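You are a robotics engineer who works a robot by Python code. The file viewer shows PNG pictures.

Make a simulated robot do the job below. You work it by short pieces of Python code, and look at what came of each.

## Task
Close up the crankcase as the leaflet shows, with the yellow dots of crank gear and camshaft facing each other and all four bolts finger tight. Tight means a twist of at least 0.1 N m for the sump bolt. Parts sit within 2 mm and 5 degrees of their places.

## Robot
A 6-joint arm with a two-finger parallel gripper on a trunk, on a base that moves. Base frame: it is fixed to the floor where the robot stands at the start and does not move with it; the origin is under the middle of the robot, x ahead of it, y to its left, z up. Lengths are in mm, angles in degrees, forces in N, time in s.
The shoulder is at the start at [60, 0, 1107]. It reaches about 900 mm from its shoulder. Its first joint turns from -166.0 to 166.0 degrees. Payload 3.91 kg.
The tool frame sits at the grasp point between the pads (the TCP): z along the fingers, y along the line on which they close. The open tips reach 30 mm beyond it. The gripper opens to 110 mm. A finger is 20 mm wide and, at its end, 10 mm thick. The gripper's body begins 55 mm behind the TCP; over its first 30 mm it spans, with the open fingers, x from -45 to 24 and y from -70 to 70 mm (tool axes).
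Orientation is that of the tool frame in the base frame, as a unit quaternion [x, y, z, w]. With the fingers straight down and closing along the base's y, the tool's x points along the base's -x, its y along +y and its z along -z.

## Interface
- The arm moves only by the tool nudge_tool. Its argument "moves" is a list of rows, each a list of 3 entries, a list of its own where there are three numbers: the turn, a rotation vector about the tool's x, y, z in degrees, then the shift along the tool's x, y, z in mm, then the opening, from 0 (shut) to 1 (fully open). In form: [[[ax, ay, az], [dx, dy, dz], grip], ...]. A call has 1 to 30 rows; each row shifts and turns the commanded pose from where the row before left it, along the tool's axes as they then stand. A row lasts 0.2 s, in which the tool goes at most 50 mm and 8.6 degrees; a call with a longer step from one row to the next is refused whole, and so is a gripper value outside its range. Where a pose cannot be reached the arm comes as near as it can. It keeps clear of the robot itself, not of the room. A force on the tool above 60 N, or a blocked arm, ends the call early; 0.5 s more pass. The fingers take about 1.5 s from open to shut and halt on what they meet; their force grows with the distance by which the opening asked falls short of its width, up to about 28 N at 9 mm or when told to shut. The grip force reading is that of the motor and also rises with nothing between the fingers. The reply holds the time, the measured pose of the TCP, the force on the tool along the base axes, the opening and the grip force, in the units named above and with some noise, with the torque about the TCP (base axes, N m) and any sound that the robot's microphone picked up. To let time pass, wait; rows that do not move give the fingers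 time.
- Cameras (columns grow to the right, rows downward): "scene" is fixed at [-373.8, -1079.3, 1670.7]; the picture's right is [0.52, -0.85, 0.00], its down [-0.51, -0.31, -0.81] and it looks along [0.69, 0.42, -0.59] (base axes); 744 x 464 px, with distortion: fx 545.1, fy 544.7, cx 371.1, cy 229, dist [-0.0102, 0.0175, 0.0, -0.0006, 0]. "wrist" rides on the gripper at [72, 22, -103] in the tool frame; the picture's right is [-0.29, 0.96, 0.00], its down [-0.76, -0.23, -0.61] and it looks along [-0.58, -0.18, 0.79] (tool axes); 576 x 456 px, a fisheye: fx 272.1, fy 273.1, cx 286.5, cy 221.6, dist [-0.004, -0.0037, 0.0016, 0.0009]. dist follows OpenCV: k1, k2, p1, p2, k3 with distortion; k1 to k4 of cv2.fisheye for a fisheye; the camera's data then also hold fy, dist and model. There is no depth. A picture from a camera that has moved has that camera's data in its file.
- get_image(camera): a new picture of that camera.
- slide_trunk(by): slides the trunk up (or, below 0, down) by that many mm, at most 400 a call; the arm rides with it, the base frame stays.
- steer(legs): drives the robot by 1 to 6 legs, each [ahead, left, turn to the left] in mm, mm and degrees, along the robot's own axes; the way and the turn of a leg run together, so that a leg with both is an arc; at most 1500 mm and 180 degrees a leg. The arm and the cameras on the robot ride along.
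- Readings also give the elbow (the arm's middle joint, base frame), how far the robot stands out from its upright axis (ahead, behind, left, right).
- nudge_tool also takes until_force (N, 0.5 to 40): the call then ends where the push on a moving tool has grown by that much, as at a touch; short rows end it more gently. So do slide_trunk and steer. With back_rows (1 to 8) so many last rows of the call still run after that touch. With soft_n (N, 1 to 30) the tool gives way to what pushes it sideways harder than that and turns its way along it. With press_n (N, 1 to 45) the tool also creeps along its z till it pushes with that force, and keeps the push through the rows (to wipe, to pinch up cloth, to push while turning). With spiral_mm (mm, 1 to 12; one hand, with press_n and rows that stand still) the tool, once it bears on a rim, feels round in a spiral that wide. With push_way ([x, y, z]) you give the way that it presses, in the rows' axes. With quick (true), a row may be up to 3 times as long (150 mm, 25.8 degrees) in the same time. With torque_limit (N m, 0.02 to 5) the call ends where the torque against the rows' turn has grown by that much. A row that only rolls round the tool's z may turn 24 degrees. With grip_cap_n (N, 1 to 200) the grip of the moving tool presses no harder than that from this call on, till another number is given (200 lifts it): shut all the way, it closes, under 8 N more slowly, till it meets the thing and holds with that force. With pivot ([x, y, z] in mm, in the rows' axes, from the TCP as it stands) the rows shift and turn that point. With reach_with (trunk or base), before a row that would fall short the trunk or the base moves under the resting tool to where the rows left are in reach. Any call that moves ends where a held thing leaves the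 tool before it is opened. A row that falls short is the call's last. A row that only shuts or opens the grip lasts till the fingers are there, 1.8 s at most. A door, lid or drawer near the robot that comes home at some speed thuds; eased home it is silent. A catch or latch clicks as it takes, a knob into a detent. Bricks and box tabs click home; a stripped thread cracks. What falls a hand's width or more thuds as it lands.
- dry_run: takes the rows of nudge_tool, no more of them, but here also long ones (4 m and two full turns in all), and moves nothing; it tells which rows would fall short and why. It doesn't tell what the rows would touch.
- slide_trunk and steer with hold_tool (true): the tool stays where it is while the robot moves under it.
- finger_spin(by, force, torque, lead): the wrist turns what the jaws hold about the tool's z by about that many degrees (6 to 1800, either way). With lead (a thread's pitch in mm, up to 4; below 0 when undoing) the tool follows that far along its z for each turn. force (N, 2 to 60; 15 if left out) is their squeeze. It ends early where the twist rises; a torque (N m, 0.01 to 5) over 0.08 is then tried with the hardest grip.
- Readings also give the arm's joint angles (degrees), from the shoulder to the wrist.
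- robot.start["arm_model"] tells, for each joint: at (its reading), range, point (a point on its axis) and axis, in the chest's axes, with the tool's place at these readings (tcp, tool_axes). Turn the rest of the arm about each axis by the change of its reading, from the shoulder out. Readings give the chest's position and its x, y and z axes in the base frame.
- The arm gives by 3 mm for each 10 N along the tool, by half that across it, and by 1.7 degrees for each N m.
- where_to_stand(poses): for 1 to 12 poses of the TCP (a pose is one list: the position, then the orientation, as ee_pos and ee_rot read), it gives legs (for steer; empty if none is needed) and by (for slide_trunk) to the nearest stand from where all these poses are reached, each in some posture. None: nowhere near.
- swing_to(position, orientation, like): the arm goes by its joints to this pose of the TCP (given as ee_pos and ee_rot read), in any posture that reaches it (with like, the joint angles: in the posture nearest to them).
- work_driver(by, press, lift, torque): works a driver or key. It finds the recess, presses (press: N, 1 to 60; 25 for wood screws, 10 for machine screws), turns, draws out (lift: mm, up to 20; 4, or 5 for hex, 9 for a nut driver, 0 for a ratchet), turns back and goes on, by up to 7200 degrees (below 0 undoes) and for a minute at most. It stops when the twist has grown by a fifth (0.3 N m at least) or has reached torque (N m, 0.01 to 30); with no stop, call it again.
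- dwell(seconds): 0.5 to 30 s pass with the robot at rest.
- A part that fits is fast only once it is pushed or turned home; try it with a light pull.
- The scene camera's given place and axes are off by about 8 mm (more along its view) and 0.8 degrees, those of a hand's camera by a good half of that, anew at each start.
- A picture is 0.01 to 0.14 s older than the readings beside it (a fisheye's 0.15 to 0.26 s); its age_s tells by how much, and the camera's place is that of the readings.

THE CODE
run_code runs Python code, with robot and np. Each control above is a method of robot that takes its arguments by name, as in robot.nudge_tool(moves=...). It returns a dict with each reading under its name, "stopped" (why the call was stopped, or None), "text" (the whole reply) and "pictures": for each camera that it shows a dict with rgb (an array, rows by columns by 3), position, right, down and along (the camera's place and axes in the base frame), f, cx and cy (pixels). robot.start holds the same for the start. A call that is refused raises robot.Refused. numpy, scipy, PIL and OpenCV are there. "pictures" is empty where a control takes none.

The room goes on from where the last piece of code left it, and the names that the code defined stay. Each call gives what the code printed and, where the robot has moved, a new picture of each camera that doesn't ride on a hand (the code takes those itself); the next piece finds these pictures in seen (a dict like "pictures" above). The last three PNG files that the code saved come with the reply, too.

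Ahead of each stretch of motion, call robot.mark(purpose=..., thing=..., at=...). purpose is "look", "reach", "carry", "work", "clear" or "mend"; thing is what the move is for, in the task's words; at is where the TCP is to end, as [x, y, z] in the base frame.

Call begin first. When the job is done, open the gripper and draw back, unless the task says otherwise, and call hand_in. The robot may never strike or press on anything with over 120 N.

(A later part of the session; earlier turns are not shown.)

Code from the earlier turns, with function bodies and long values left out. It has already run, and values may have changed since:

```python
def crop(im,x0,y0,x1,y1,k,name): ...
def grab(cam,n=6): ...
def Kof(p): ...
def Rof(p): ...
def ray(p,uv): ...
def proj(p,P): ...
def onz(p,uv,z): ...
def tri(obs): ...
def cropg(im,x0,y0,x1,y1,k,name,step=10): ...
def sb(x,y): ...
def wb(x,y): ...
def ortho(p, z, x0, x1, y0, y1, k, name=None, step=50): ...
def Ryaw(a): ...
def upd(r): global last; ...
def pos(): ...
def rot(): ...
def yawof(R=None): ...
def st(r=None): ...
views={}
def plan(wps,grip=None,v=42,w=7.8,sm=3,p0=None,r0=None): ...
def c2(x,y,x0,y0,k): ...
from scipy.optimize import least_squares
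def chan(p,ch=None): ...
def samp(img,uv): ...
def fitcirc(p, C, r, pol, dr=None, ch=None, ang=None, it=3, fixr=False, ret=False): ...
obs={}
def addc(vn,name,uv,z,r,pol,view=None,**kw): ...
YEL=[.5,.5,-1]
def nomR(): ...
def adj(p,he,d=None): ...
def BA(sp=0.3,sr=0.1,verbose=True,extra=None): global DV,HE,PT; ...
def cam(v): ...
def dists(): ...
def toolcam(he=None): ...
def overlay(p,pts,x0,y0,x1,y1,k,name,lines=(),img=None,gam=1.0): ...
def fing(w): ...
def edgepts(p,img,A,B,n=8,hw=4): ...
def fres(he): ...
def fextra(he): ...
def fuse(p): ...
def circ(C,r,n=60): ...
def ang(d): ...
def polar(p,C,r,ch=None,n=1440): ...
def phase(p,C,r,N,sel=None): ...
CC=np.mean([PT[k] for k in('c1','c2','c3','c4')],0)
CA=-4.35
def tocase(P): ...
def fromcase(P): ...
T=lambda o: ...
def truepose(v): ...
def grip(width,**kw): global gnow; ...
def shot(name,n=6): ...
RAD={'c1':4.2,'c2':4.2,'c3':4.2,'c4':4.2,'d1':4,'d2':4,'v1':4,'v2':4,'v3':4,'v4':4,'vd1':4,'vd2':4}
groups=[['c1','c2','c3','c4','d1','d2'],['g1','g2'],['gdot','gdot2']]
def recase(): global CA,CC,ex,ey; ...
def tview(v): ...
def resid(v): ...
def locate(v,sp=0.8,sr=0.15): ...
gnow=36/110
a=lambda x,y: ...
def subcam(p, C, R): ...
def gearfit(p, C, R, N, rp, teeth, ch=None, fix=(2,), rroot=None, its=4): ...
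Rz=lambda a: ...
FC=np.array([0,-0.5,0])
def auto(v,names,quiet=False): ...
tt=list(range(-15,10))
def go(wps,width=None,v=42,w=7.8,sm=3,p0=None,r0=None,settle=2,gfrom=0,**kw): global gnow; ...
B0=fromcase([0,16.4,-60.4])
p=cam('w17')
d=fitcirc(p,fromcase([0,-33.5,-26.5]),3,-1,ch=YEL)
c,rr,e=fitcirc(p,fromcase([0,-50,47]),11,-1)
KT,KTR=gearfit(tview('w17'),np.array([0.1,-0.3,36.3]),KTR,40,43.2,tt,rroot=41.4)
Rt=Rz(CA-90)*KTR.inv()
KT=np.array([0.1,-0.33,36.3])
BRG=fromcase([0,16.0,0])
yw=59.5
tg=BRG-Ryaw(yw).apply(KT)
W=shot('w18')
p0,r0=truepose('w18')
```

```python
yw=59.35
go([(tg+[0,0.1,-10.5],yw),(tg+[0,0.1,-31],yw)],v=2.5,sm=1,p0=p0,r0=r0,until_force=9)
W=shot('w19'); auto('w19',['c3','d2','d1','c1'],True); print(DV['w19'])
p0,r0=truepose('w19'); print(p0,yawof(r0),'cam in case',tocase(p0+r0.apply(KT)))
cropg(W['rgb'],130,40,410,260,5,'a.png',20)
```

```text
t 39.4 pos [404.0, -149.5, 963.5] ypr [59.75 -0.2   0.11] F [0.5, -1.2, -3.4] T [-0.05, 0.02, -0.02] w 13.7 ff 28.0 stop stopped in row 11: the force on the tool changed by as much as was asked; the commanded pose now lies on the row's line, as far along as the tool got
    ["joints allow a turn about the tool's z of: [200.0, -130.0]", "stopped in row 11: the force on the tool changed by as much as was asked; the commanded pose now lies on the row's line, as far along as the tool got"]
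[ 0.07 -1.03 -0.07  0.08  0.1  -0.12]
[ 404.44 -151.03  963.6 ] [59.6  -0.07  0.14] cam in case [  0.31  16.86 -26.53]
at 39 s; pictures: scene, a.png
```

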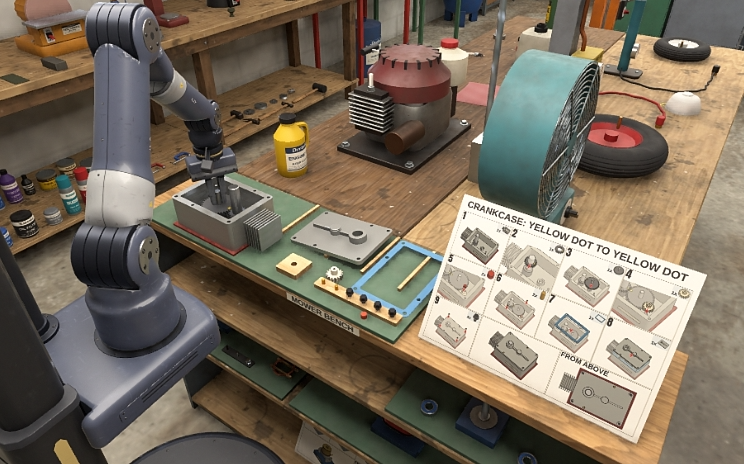

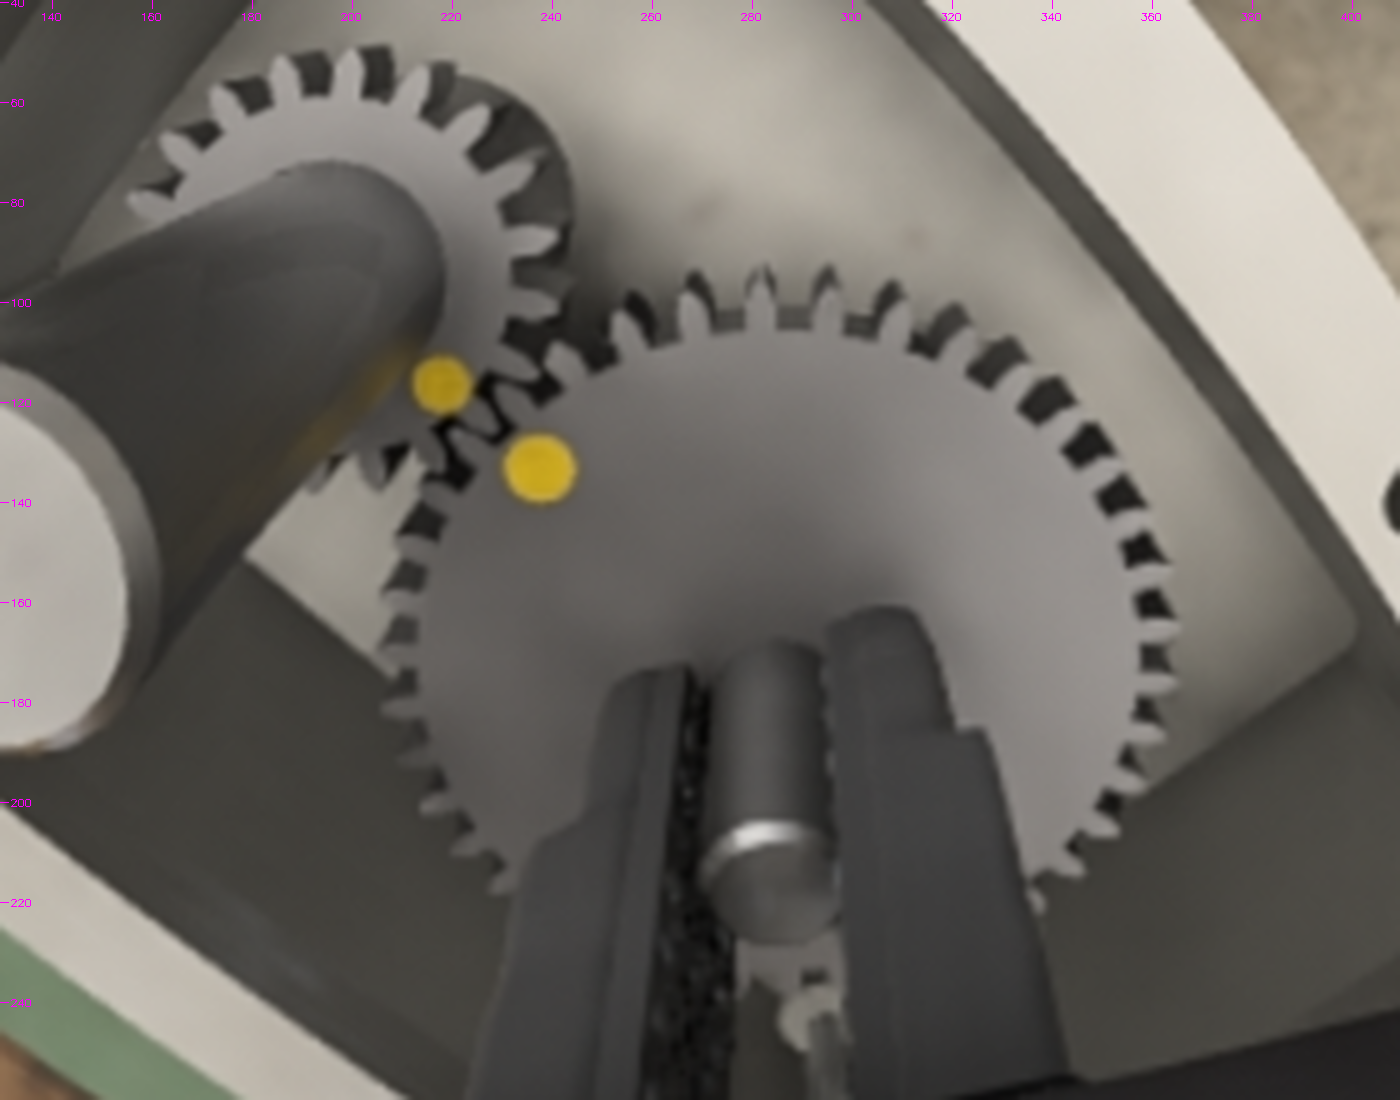

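```python
robot.mark(purpose='clear',thing='camshaft',at=(p0+[0,0,90]).tolist())
grip(28)
W=shot('w20'); auto('w20',['c3','d2','d1','c1'],True)
p0,r0=truepose('w20'); p=cam('w20')
CK,CKR=gearfit(p,fromcase([0,16,-26.8]),Rz(CA-90),40,43.2,list(range(-9,-2))+list(range(2,15)),rroot=41.4); print(tocase(CK),CKR.as_euler('ZYX',degrees=True)[0]-CA)
print(tocase(fitcirc(p,fromcase([0,16-36.7,-26.5]),3.8,-1,ch=YEL)[0]))
pc=subcam(cam('w12'),CC,Rz(CA)); ortho(pc,0,-80,80,-110,-30,7,'a.png',10)
for v in('w13','w15'):
    for z in(877,879):
        print(v,z,[(N,np.round(phase(cam(v),[PT['gov'][0],PT['gov'][1],z],19,N),1)) for N in(16,17,18)])
g=PT['gov']
overlay(cam('w15'),[],150,180,235,260,12,'b.png',[circ(g,7),circ([g[0],g[1],878],7),circ([g[0],g[1],878],21),circ([g[0],g[1],869],21)])
print('pin'); T([(cam('w1'),c2(986,519,180,30,6)),(cam('w8'),c2(252,1143,230,95,7)),(cam('w18'),c2(709,617,0,0,2.4))]);T([(cam('w1'),c2(966,490,180,30,6)),(cam('w8'),c2(266,1008,230,95,7)),(cam('w19'),c2(816,1020,130,40,5))])
```

```text
t 40.0 pos [405.3, -149.8, 963.0] ypr [59.75 -0.1   0.06] F [-0.2, -0.6, -0.2] T [0.03, 0.03, -0.01] w 27.6 ff 0.1 stop None
    ['mean force: [-0.22, 0.37, -1.11]', "joints allow a turn about the tool's z of: [200.0, -130.0]"]
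gearfit [ 404.9  -151.38  927.03] [-94.67  -0.46   0.07] axis [-0.03  0.46] n 16 rms 0.108 root 41.39560869950121
[  0.5  16.7 -26.8] -90.33296197911322
[  0.35 -19.98 -26.5 ]
w13 877 [(16, array([-5.4,  2. ])), (17, array([1.2, 9.6])), (18, array([-2.1,  7.8]))]
w13 879 [(16, array([ 3.8, 14.2])), (17, array([ 1.2, 10.1])), (18, array([-2.5,  2.5]))]
w15 877 [(16, array([-6.6,  7.5])), (17, array([-0.8,  1.7])), (18, array([-2.5, 10.2]))]
w15 879 [(16, array([3.6, 8.7])), (17, array([1.2, 8.7])), (18, array([-2.6,  2.8]))]
pin
[37.28 66.52 -9.04] [ 445.34 -104.47  944.79] [array([-0. ,  0.3]), array([0.1, 0.1]), array([ 0.4, -0.3])]
[ 37.53  66.54 -39.47] [ 445.59 -104.47  914.36] [array([-0.3,  0.2]), array([-0.6, -0. ]), array([1.4, 0. ])]
at 40 s; pictures: scene, a.png, b.png
```

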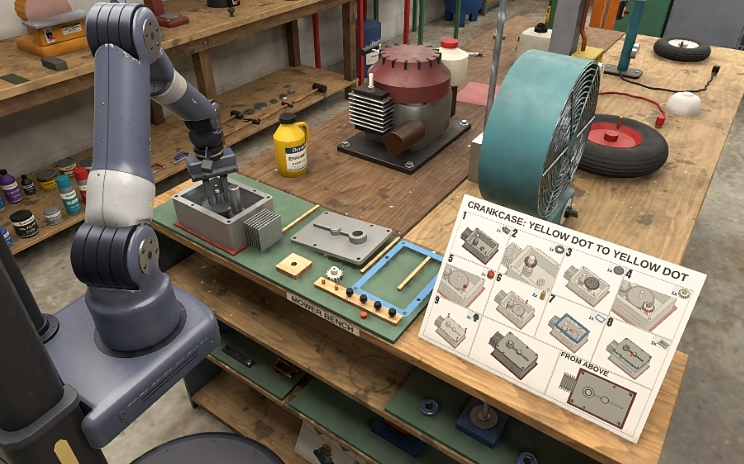

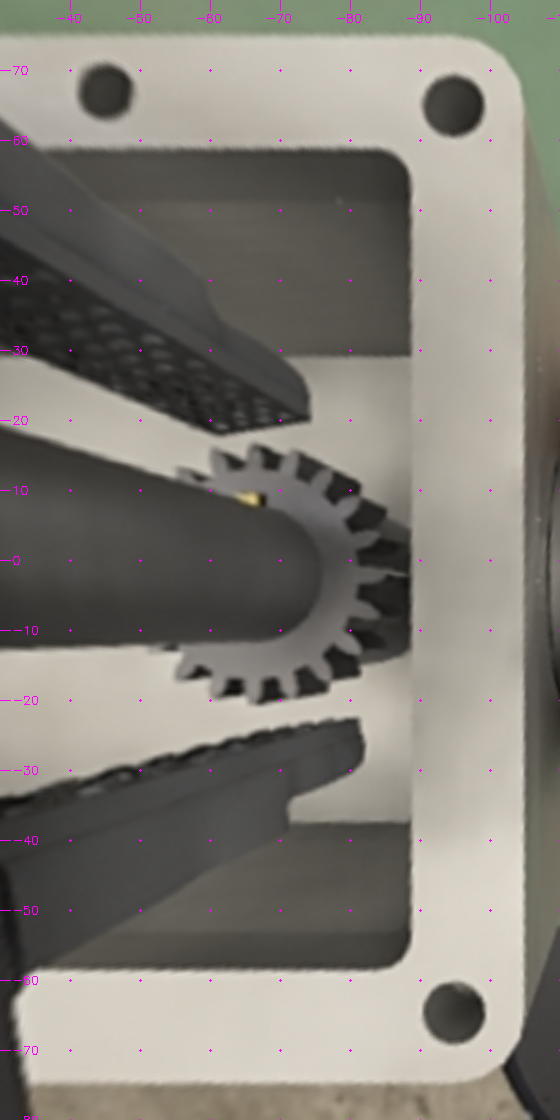

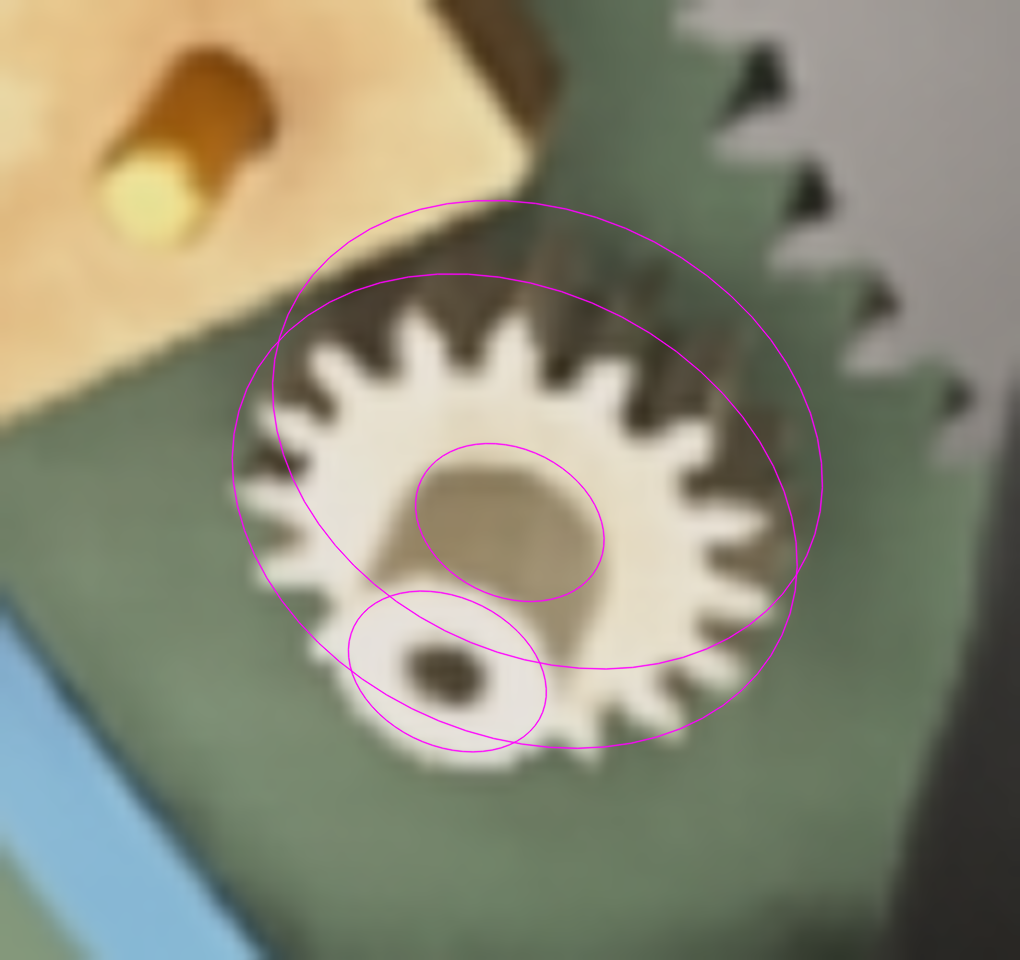

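```python
g=PT['gov']; yw=-5
tg=g+[0,0,48]-Ryaw(yw).apply(FC)
robot.mark(purpose='reach',thing='white governor gear',at=(tg-[0,0,27]).tolist())
go([(p0+[0,0,105],None),(p0+[-12,-110,105],40),(tg+[0,25,75],yw),(tg,yw)],28,p0=p0,r0=r0)
W=shot('w21'); auto('w21',['v1','vd1','v4','k1','k4','kd2','gov']); print(DV['w21'])
p0,r0=truepose('w21'); print(p0,yawof(r0),tg)
cropg(W['rgb'],0,0,576,456,2.4,'a.png',20)
```

```text
t 44.3 pos [373.7, -518.5, 943.1] ypr [-4.7  -0.13  0.34] F [0.2, -0.1, -0.6] T [0.01, 0.0, -0.02] w 27.6 ff 0.1 stop None
    ['mean force: [0.14, 0.12, -0.27]', "joints allow a turn about the tool's z of: [190.0, -150.0]"]
w21 v1 [-0.02 -0.13  0.  ] r 4.05 e 0.14 
w21 vd1 [-0.02  0.05  0.  ] r 3.79 e 0.16 
w21 v4 [0.11 0.04 0.  ] r 4.36 e 0.15 
w21 k1 [-0.03 -0.08  0.  ] r 4.34 e 0.12 
w21 k4 [-0.16 -0.07  0.  ] r 4.25 e 0.09 
w21 kd2 [0.14 0.13 0.  ] r 3.73 e 0.15 
w21 gov [ 0.09 -0.28  0.  ] r 3.17 e 0.13 REJECTED
[-0.32  0.24 -0.5   0.19 -0.05 -0.01]
[ 374.   -518.59  941.58] [-4.72 -0.16  0.52] [ 374.42 -520.35  942.  ]
at 44 s; pictures: scene, a.png
```

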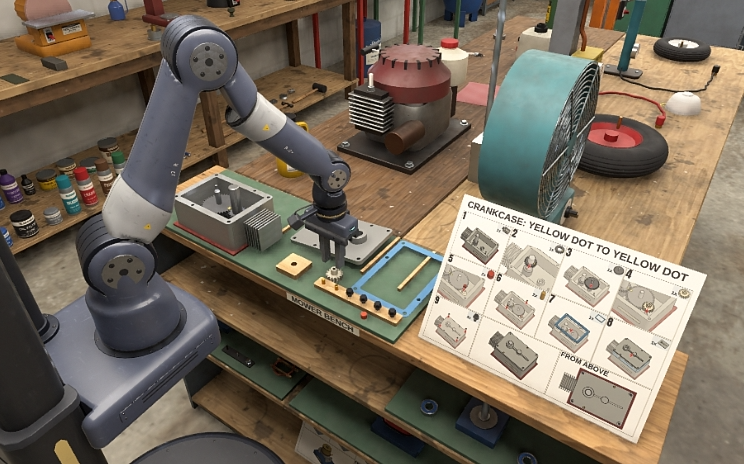

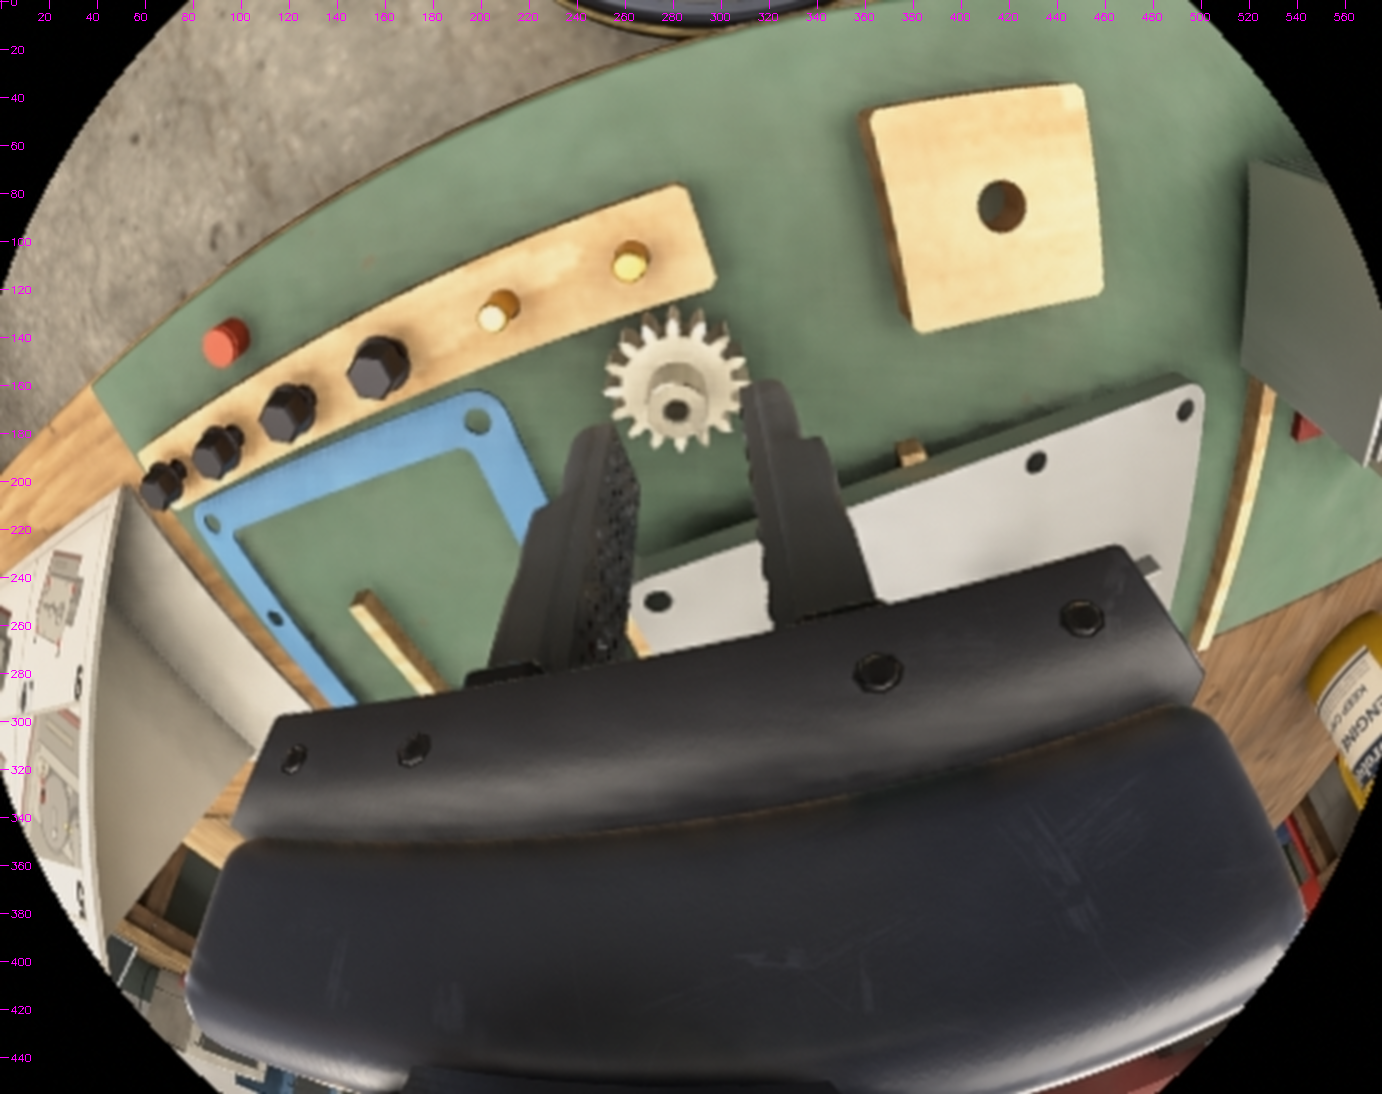

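```python
STALE={'w1','w2','w3','w4b','w5','w6','w8','w9','w10','w13','w14','w16','w17'}
for k in [k for k in obs if k[0]=='w16']: del obs[k]
from scipy.sparse import lil_matrix
def BA(verbose=True,extra=fextra):
    global HE,PT,DV
    vn=sorted({k[0] for k in obs}); pn=sorted({k[1] for k in obs if sum(kk[1]==k[1] for kk in obs)>1})
    X0=[PT[n] if n in PT else tri([(cam(v),obs[(v,n)]) for v in vn if (v,n) in obs])[0] for n in pn]
    idx={v:[i for i,n in enumerate(pn) if (v,n) in obs] for v in vn}
    U={v:np.array([obs[(v,pn[i])] for i in idx[v]]) for v in vn}
    SG=np.array([[1.6]*3+[.25]*3 if v in STALE else [.7]*3+[.12]*3 for v in vn])
    def f(x):
        he=x[:6]; D=x[6:6+6*len(vn)].reshape(-1,6); X=x[6+6*len(vn):].reshape(-1,3)
        res=[he[:3]/3,he[3:]/0.4,(D/SG).ravel()]
        for j,v in enumerate(vn):
            if idx[v]:
                e=((proj(adj(views[v],he,D[j]),X[idx[v]])-U[v])/0.12).ravel()
                res.append(e/(1+(e/2.5)**2)**0.25)
        for g in groups:
            z=np.array([X[pn.index(n),2] for n in g if n in pn])
            if len(z): res.append((z-z.mean())/0.05)
        res.append(extra(he))
        return np.concatenate(res)
    s=least_squares(f,np.r_[HE,np.ravel([DV.get(v,np.zeros(6)) for v in vn]),np.ravel(X0)],max_nfev=15)
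    sd=np.sqrt(np.diag(np.linalg.inv(s.jac.T@s.jac)))
    HE=s.x[:6]; DV=dict(zip(vn,s.x[6:6+6*len(vn)].reshape(-1,6))); PT=dict(zip(pn,s.x[6+6*len(vn):].reshape(-1,3)))
    print('HE',HE,'sd',sd[:6],'cost',2*s.cost,'dof',len(s.fun)-len(s.x))
    if verbose:
        for v in vn: print(v,DV[v],'*' if v in STALE else '')
        for i,n in enumerate(pn): print(n,PT[n],sd[6+6*len(vn)+3*i:][:3])
p=cam('w21'); addc('w21','gov',proj(p,PT['gov']),894,3,1,view=p)
a=lambda x,y:c2(x,y,0,0,2.4); b=lambda x,y:c2(x,y,30,105,7)
for n,q21,q15,q13,z,rr,ch in [('p1',(629,268),(391,471),(1050,289),895,3.5,None),('p2',(493,318),(317,507),(822,359),895,3.5,None),('cap',(219,348),(161,513),(345,330),882,6.5,[1,0,0])]:
    addc('w21',n,a(*q21),z,rr,-1,view=cam('w21'),ch=ch,dr=1.5);addc('w15',n,a(*q15),z,rr,-1,view=cam('w15'),ch=ch,dr=1.5);addc('w13',n,b(*q13),z,rr,-1,view=cam('w13'),ch=ch,dr=1.5)
import time; t0=time.time(); BA(); recase(); dists(); print(time.time()-t0)
cropg(views['w21']['rgb'],185,85,335,200,8,'a.png',10)
cropg(views['w21']['rgb'],45,120,185,225,9,'b.png',10)
```

```text
w21 gov [ 374.46 -521.13  894.  ] r 3.17 e 0.13 duv [-0.38  0.28]
w21 p1 [ 335.65 -517.09  895.  ] r 3.07 e 0.26 duv [-0.11 -0.4 ]
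w15 p1 [ 335.21 -513.78  895.  ] r 2.98 e 0.24 duv [-0.36  0.07]
w13 p1 [ 335.41 -515.11  895.  ] r 3.01 e 0.19 duv [ 0.13 -0.21]
w21 p2 [ 333.73 -551.94  895.  ] r 3.13 e 0.08 duv [-0.32  0.3 ]
w15 p2 [ 333.05 -548.01  895.  ] r 2.90 e 0.28 duv [0.19 0.18]
w13 p2 [ 333.46 -550.22  895.  ] r 2.92 e 0.26 duv [ 0.29 -0.27]
w21 cap [ 301.57 -642.22  882.  ] r 6.20 e 0.09 duv [-0.48  0.4 ]
w15 cap [ 301.2  -640.38  882.  ] r 6.13 e 0.15 duv [-0.18  1.  ]
w13 cap [ 301.25 -641.96  882.  ] r 6.27 e 0.13 duv [-0.23  0.41]
HE [-0.04 -0.59  3.91 -0.24  0.15 -0.03] sd [0.19 0.21 0.25 0.06 0.07 0.06] cost 148.01911434788914 dof 283
w0 [0.36 0.96 0.1  0.01 0.04 0.02] 
w1 [-1.08 -1.   -0.6   0.17  0.01 -0.02] *
w10 [ 0.59 -0.25  1.95  0.03 -0.07  0.01] *
w11 [-0.16 -0.88  0.54  0.02 -0.02 -0.03] 
w12 [ 0.76 -0.54 -0.62  0.01  0.   -0.05] 
w13 [-0.    0.77 -0.95 -0.    0.02  0.11] *
w14 [-0.61  2.15  1.84 -0.07 -0.05  0.02] *
w15 [ 0.16  0.28 -0.62 -0.   -0.01  0.04] 
w17 [-0.96 -0.19  1.27  0.05 -0.06 -0.04] *
w18 [ 0.04 -1.58  0.44 -0.02  0.03 -0.11] 
w19 [-0.17 -0.51  0.16  0.02  0.02 -0.04] 
w2 [ 0.11  1.19 -0.99 -0.   -0.04  0.09] *
w20 [-0.14 -1.11 -0.36 -0.01 -0.   -0.08] 
w21 [ 0.15  1.1  -0.28  0.14 -0.01  0.05] 
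w3 [-1.44  3.22  1.36 -0.3   0.1   0.67] *
w4b [-0.4   0.71  0.38 -0.12 -0.05  0.16] *
w5 [ 0.21  1.82  0.15  0.03 -0.02 -0.08] *
w6 [-0.05  1.    1.11 -0.15  0.18 -0.04] *
w7 [-0.27  0.74 -0.38 -0.04 -0.02 -0.07] 
w8 [ 0.39 -0.63  0.46 -0.16  0.02  0.04] *
w9 [-0.49 -0.71 -0.65 -0.22 -0.08 -0.11] *
c1 [345.31 -68.13 954.19] [0.3  0.34 0.36]
c2 [474.42 -77.87 954.21] [0.35 0.34 0.37]
c3 [ 460.54 -266.87  954.2 ] [0.26 0.24 0.36]
c4 [ 331.37 -257.32  954.2 ] [0.25 0.26 0.37]
cap [ 302.08 -644.37  879.27] [0.54 1.02 0.91]
cdot [ 317.87 -433.4   915.76] [0.34 0.38 0.52]
d1 [ 338.52 -132.71  954.21] [0.26 0.29 0.37]
d2 [ 466.26 -217.38  954.2 ] [0.26 0.23 0.36]
g1 [ 551.67 -290.58  881.36] [0.37 0.35 0.58]
g2 [ 524.05 -232.08  881.36] [0.37 0.33 0.57]
gdot [ 562.33 -302.93  881.75] [0.39 0.36 0.58]
gdot2 [ 535.09 -244.19  881.75] [0.38 0.36 0.58]
gov [ 374.84 -520.24  894.37] [0.42 0.47 0.53]
k1 [ 365.67 -581.61  870.85] [0.48 0.61 0.65]
k4 [ 354.72 -711.64  870.19] [0.64 1.39 1.04]
kd1 [ 490.15 -590.79  876.99] [0.72 0.78 0.86]
kd2 [ 404.05 -717.03  873.41] [0.78 1.49 1.16]
key [ 412.34 -218.49  929.69] [0.28 0.24 0.43]
p1 [ 337.11 -517.12  890.35] [0.41 0.48 0.59]
p2 [ 335.36 -553.62  889.25] [0.45 0.57 0.66]
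shaft [ 399.15 -217.65 1000.45] [0.26 0.28 0.65]
v1 [ 435.79 -359.95  880.58] [0.3  0.29 0.43]
v2 [ 565.25 -363.04  880.68] [0.41 0.4  0.53]
v3 [ 559.93 -551.99  896.86] [0.8  1.37 1.23]
v4 [ 431.38 -549.21  896.55] [0.49 0.52 0.57]
vb [ 496.93 -504.09  910.58] [0.61 1.1  1.09]
vd1 [ 432.08 -424.52  886.39] [0.35 0.34 0.46]
case [ 402.91 -167.59  954.2 ] -4.242393577512567
c1 c2 129.47 -4.32
c4 c3 129.52 -4.23
c1 c4 189.7 -94.21
c2 c3 189.51 -94.2
v1 v2 129.49 -1.37
v4 v3 128.58 -1.24
v1 v4 189.99 -91.34
v2 v3 189.72 -91.61
3.6385645866394043
at 44 s; pictures: a.png, b.png
```

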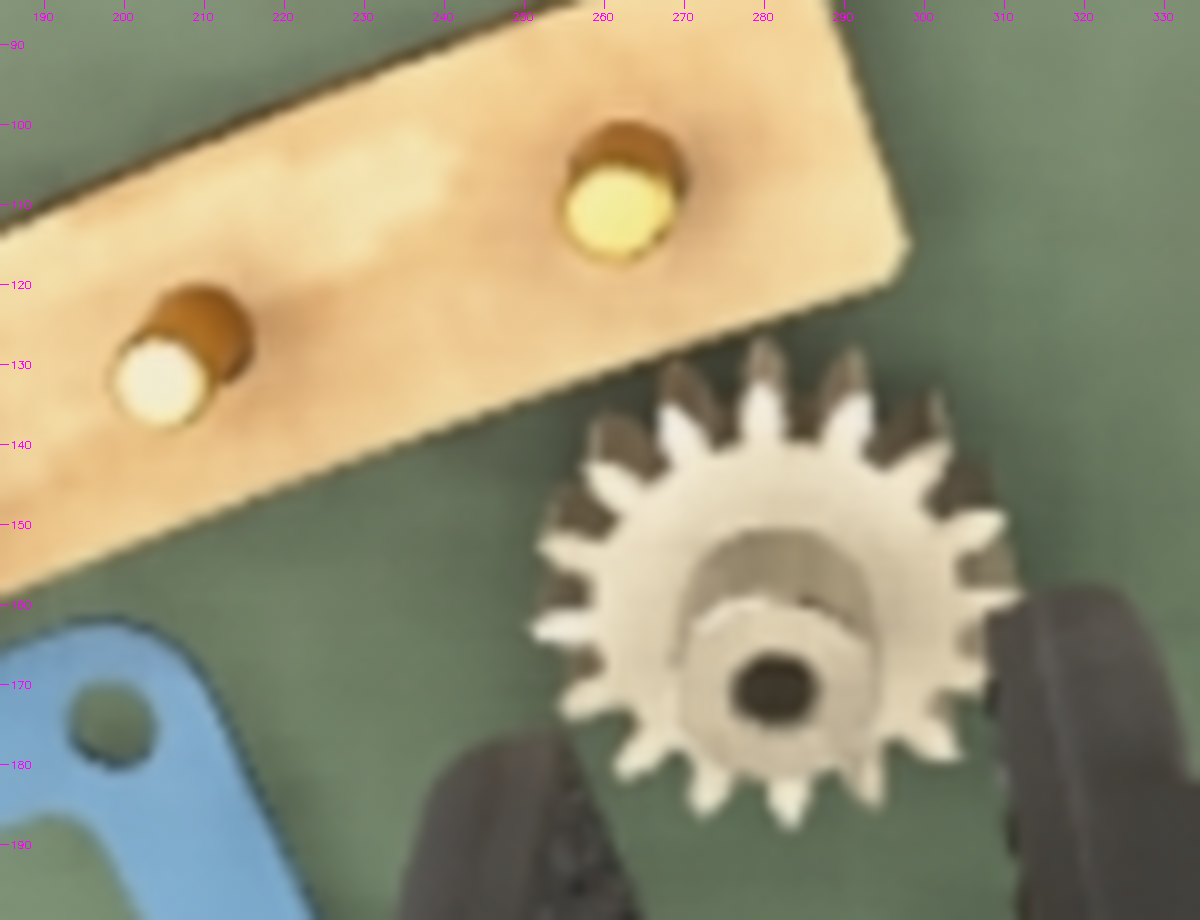

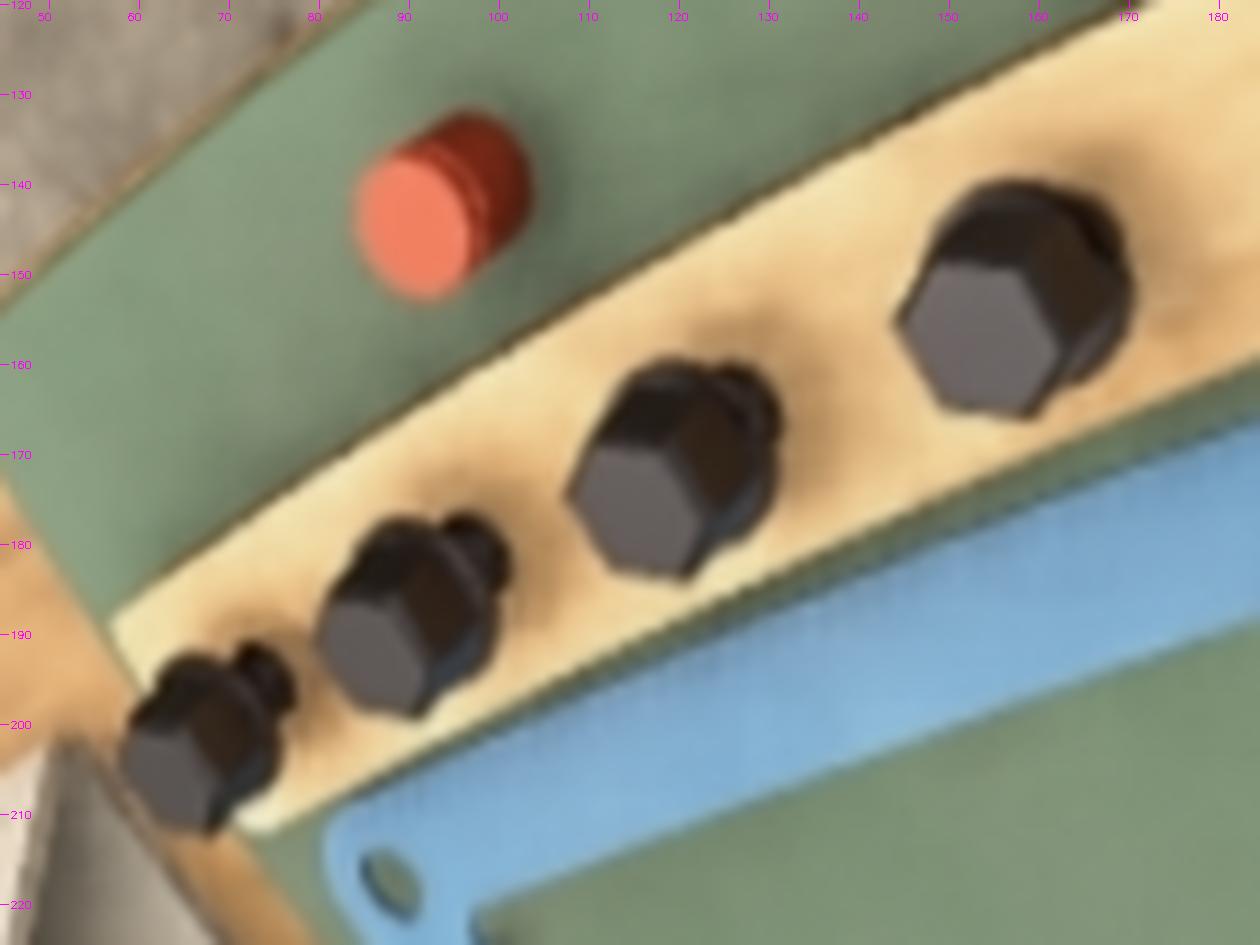

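```python
g=PT['gov']; p=cam('w21')
VC,VR=gearfit(p,[g[0],g[1],881],Rz(3.7+11.25),16,17,range(16),rroot=15,fix=(2,3,4))
print(VC-g)
vph=(VR.as_euler('ZYX',degrees=True)[0]+11.25)%22.5; print('tooth phase',vph)
need=(233.6+CA)%22.5; yw=CA+(vph-need); print(need,yw)
p0,r0=truepose('w21')
tg=g+[0,0,20.5]-Ryaw(yw).apply(FC)
go([(tg+[0,0,12],yw),(tg,yw)],28,v=12,sm=2,p0=p0,r0=r0)
RAD['gov']=3.2
W=shot('w22'); auto('w22',['v1','vd1','k1','k4','gov'],True); print(DV['w22'])
p0,r0=truepose('w22'); print(p0,yawof(r0),tg)
if ('w22','gov') in obs:
    grip(0); W=shot('w23')
cropg(W['rgb'],190,110,390,270,6,'a.png',10)
```

```text
gearfit [ 374.78 -520.2   881.  ] [15.43 -0.   -0.  ] axis [-0.  0.] n 16 rms 0.114 root 14.938761833390803
[ -0.06   0.04 -13.37]
tooth phase 4.179873663809733
4.357606422487436 -4.42012633619027
t 45.6 pos [374.8, -519.7, 915.6] ypr [-4.7   0.01 -0.23] F [0.0, -0.3, -0.4] T [-0.01, -0.01, 0.02] w 27.6 ff 0.1 stop None
    ['mean force: [0.48, -0.4, -0.18]', "joints allow a turn about the tool's z of: [190.0, -150.0]"]
[ 0.05  0.93 -0.62  0.05 -0.2   0.03]
[ 375.29 -519.59  914.32] [-4.66 -0.09 -0.2 ] [ 374.88 -519.74  914.87]
t 46.4 pos [374.6, -519.5, 915.7] ypr [-4.7   0.12 -0.22] F [0.7, 0.2, 0.4] T [0.0, 0.03, -0.02] w 14.2 ff 28.0 stop None
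    ['mean force: [0.13, -0.26, 0.34]', "joints allow a turn about the tool's z of: [190.0, -150.0]"]
at 46 s; pictures: scene, a.png
```

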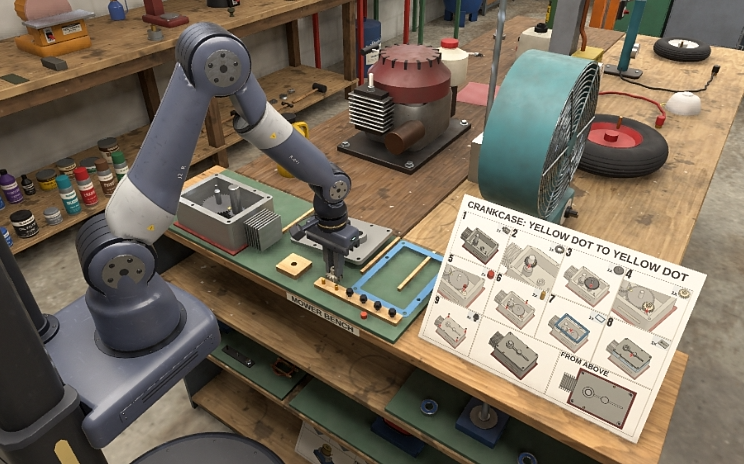

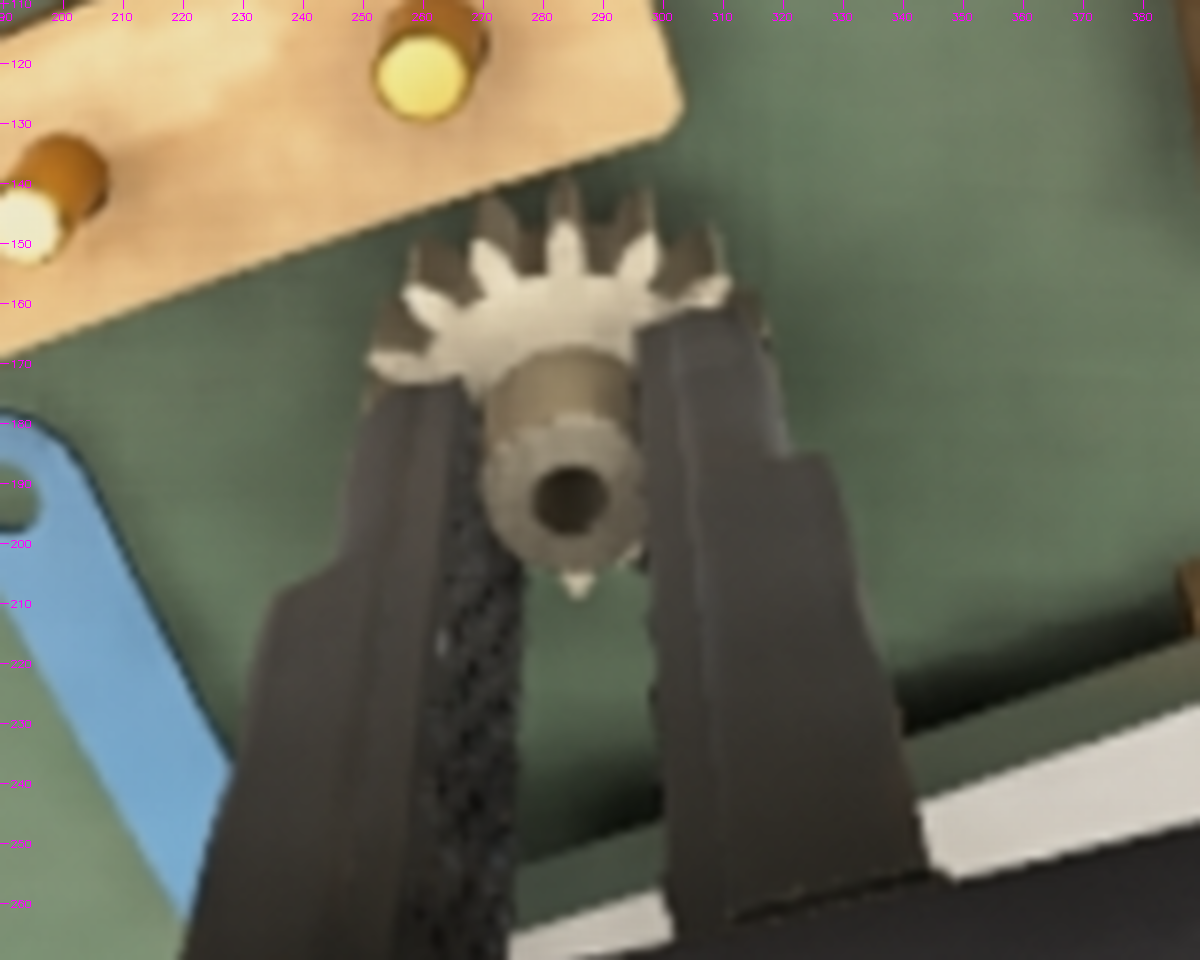

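```python
vt=r0.inv().apply(PT['gov']-p0); print(vt)
VT=fitcirc(tview('w23'),vt,3.2,1,dr=1.5)[0]; print(VT)
for v in('w22','w23'):
    c,VTR=gearfit(tview(v),VT+[0,0,13.4],r0.inv()*VR,16,17,range(4,9),rroot=15,fix=(0,1,2,3,4))
PIN=fromcase([37.3,66.6,-9]); yw=CA-0.2
tg=PIN+[0,0,88]-Ryaw(yw).apply(VT); print(tg)
robot.mark(purpose='carry',thing='white governor gear',at=(tg-[0,0,93]).tolist())
go([(p0+[0,0,70],None),(p0+[25,130,160],None),(tg+[0,-25,22],yw),(tg,yw)],p0=p0,r0=r0)
W=shot('w24'); auto('w24',['c1','c2','c3','c4','d1','d2']); print(DV['w24'])
p0,r0=truepose('w24'); print(p0,yawof(r0),tocase(p0+r0.apply(VT)))
cropg(W['rgb'],0,0,576,456,2.4,'a.png',20)
cropg(W['rgb'],220,80,340,220,8,'b.png',10)
```

```text
[ 0.44 -0.62 19.95]
[ 0.13 -0.58 19.95]
gearfit [ 0.13 -0.58 33.35] [ 159.51   -0.03 -179.78] axis [-0.11 -0.19] n 5 rms 0.165 root 15.200792213432456
gearfit [ 0.13 -0.58 33.35] [ 161.52   -0.04 -179.78] axis [-0.11 -0.19] n 5 rms 0.192 root 15.293375884317712
[ 445.21 -103.36 1053.15]
t 50.7 pos [447.0, -104.1, 1052.2] ypr [-4.7   0.12 -0.22] F [0.7, 0.2, 0.1] T [0.0, -0.02, 0.0] w 14.2 ff 28.0 stop None
    ['mean force: [0.03, -0.23, -0.11]', "joints allow a turn about the tool's z of: [140.0, -200.0]"]
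w24 c1 [-0.03 -0.12  0.  ] r 4.40 e 0.35 
w24 c2 [0.05 0.1  0.  ] r 4.15 e 0.09 
w24 c3 [-0.03 -0.06  0.  ] r 4.01 e 0.11 
w24 c4 [0.03 0.02 0.  ] r 4.17 e 0.09 
w24 d1 [ 0.04 -0.05  0.  ] r 3.90 e 0.07 
w24 d2 [-0.12  0.02  0.  ] r 3.71 e 0.15 
[-0.64 -0.12 -0.08 -0.1   0.08 -0.01]
[ 445.59 -103.89 1052.1 ] [-4.69  0.18 -0.35] [37.66 65.97 77.96]
at 51 s; pictures: scene, a.png, b.png
```

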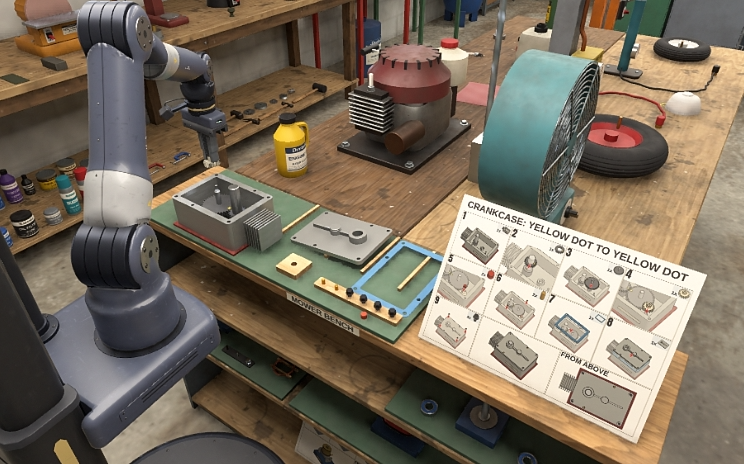

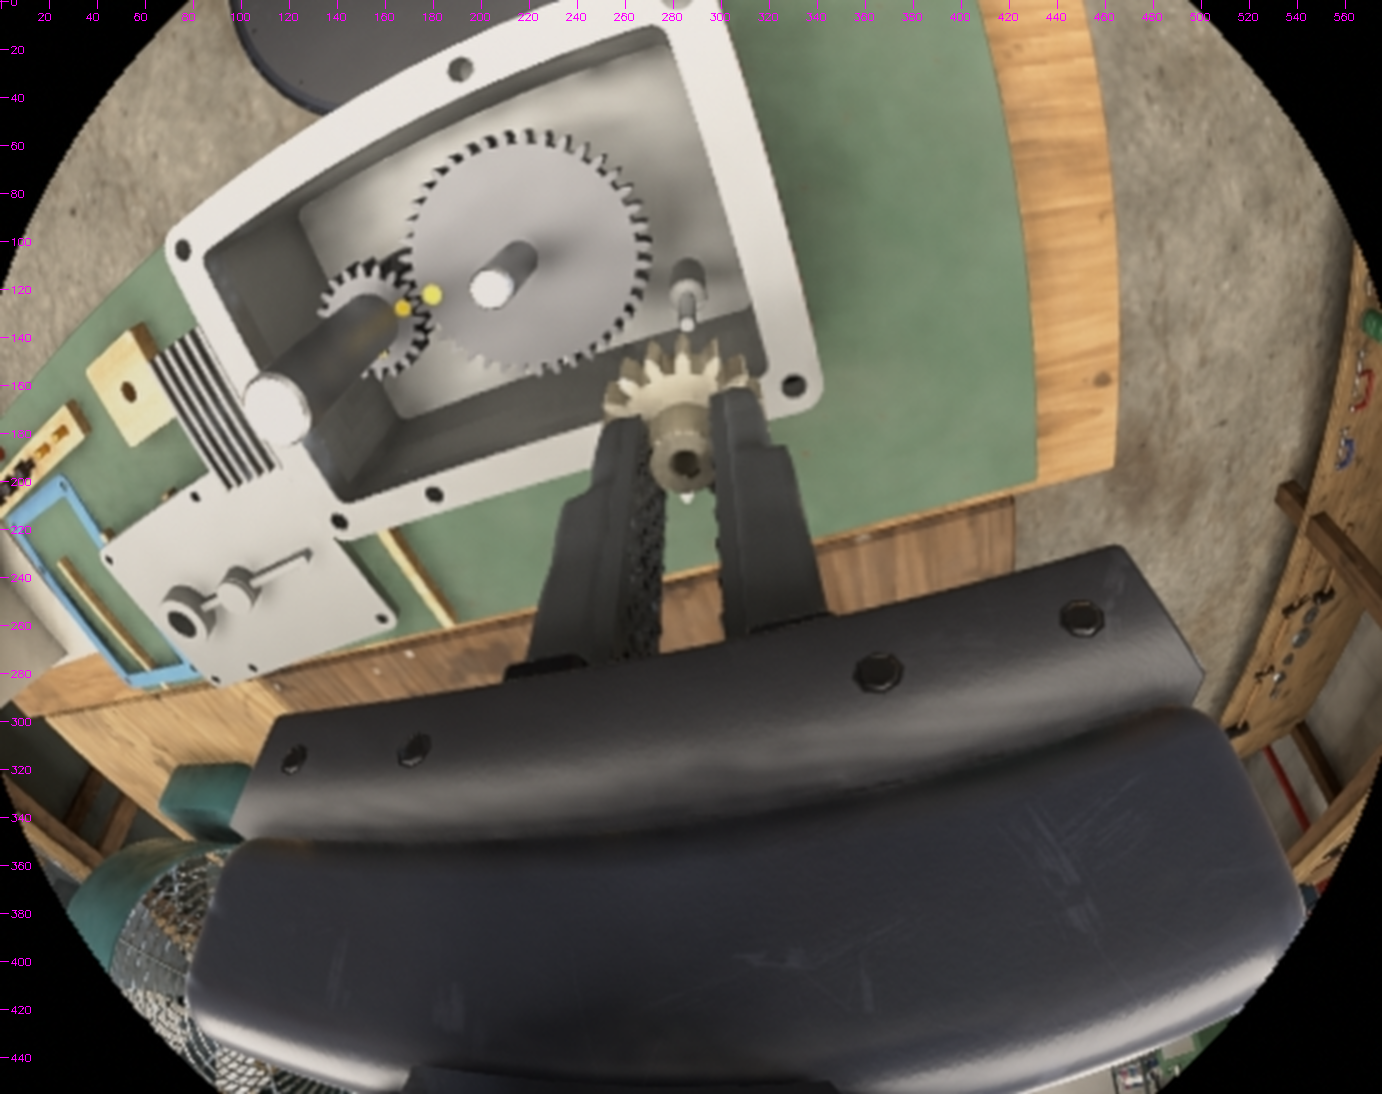

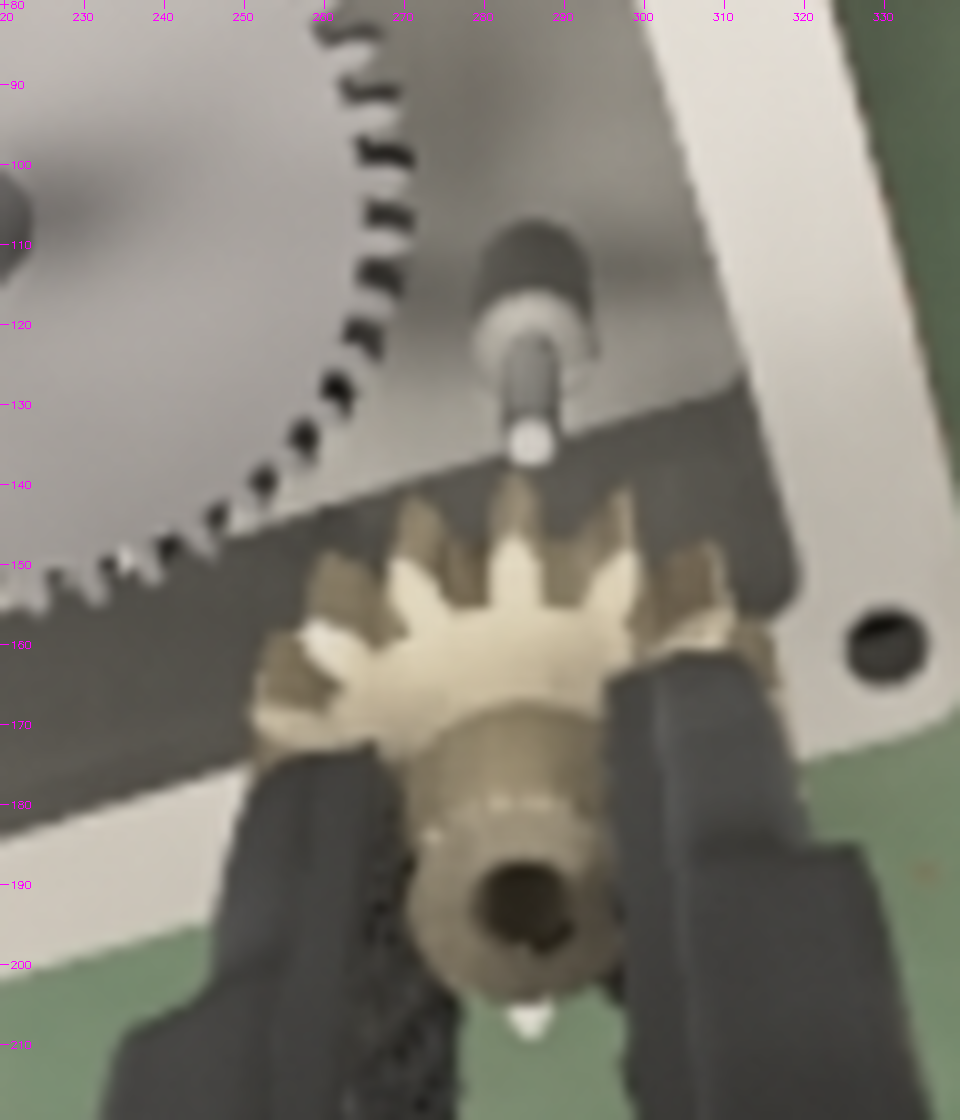

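```python
obs.pop(('w24','c1')); auto('w24',['v2','v3','v4','vd1'],True)
for v in('w24','w8','w9','w18'):
    p=cam(v); addc(v,'pin',proj(p,PIN),PIN[2],2.6,-1,view=p,dr=1.6)
BA(False); recase(); PIN=PT['pin']; print(tocase(PIN))
p=cam('w24')
CK,CKR=gearfit(p,fromcase([0.4,16.6,-26.8]),Rz(CA-90.3),40,43.2,list(range(5,36)),rroot=41.4); print(tocase(CK),CKR.as_euler('ZYX',degrees=True)[0]-CA)
c,rr,e=fitcirc(p,fromcase([0.4,16.6,10.7]),6,-1); print('cam top',tocase(c),rr,e)
p22,r22=truepose('w22'); VT=fitcirc(tview('w24'),r22.inv().apply(PT['gov']-p22),3.2,1,dr=1.5)[0]; print(VT)
p0,r0=truepose('w24'); yw=-2.5
tg=PIN-Ryaw(yw).apply(VT+[0,0,25])
go([(tg+[0,0,40],yw),(tg+[0,0,12],yw)],v=18,p0=p0,r0=r0)
def check(v,names,pt,target):
    global p0,r0,W
    W=shot(v); auto(v,names,True); p0,r0=truepose(v)
    print(v,'DV',DV[v],'pose',p0,yawof(r0),'offset from target',p0+r0.apply(pt)-target)
check('w25',['c2','c3','c4','d1','d2'],VT+[0,0,25],PIN)
cropg(W['rgb'],0,0,576,456,2.4,'a.png',20)
```

```text
w24 pin [ 444.86 -104.32  945.2 ] r 2.29 e 0.16 duv [-0.54 -0.03]
w8 pin [ 444.95 -103.65  945.2 ] r 2.70 e 0.24 duv [0.15 0.17]
w9 pin [ 444.95 -103.3   945.2 ] r 2.75 e 0.30 duv [0.25 0.42]
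w18 pin [ 445.68 -103.46  945.2 ] r 2.71 e 0.31 duv [-0.17  0.78]
HE [-0.03 -0.56  3.88 -0.23  0.14 -0.03] sd [0.17 0.19 0.25 0.06 0.06 0.05] cost 170.41482850588997 dof 316
case [ 402.98 -167.61  954.19] -4.2530910597451355
[37.03 66.3  -8.07]
gearfit [ 404.5  -151.76  927.39] [-94.49  -0.52  -0.12] axis [0.16 0.51] n 27 rms 0.267 root 41.510299466021806
[  0.34  15.91 -26.8 ] -90.23281547135274
cam top [ 0.26 15.99 10.7 ] 5.983719326771442 0.4812262580559745
[ 0.4  -0.33 19.91]
t 52.2 pos [445.9, -105.7, 1003.5] ypr [-2.06  0.   -0.  ] F [0.1, 0.4, 0.5] T [0.0, -0.01, 0.0] w 14.2 ff 28.1 stop None
    ['mean force: [0.19, 0.55, -0.09]', "joints allow a turn about the tool's z of: [140.0, -200.0]"]
w25 DV [-0.34  0.85  0.21  0.13  0.05 -0.02] pose [ 445.95 -104.45 1004.  ] [-2.06  0.11  0.11] offset from target [ 0.63 -0.44 12.97]
at 52 s; pictures: scene, a.png
```

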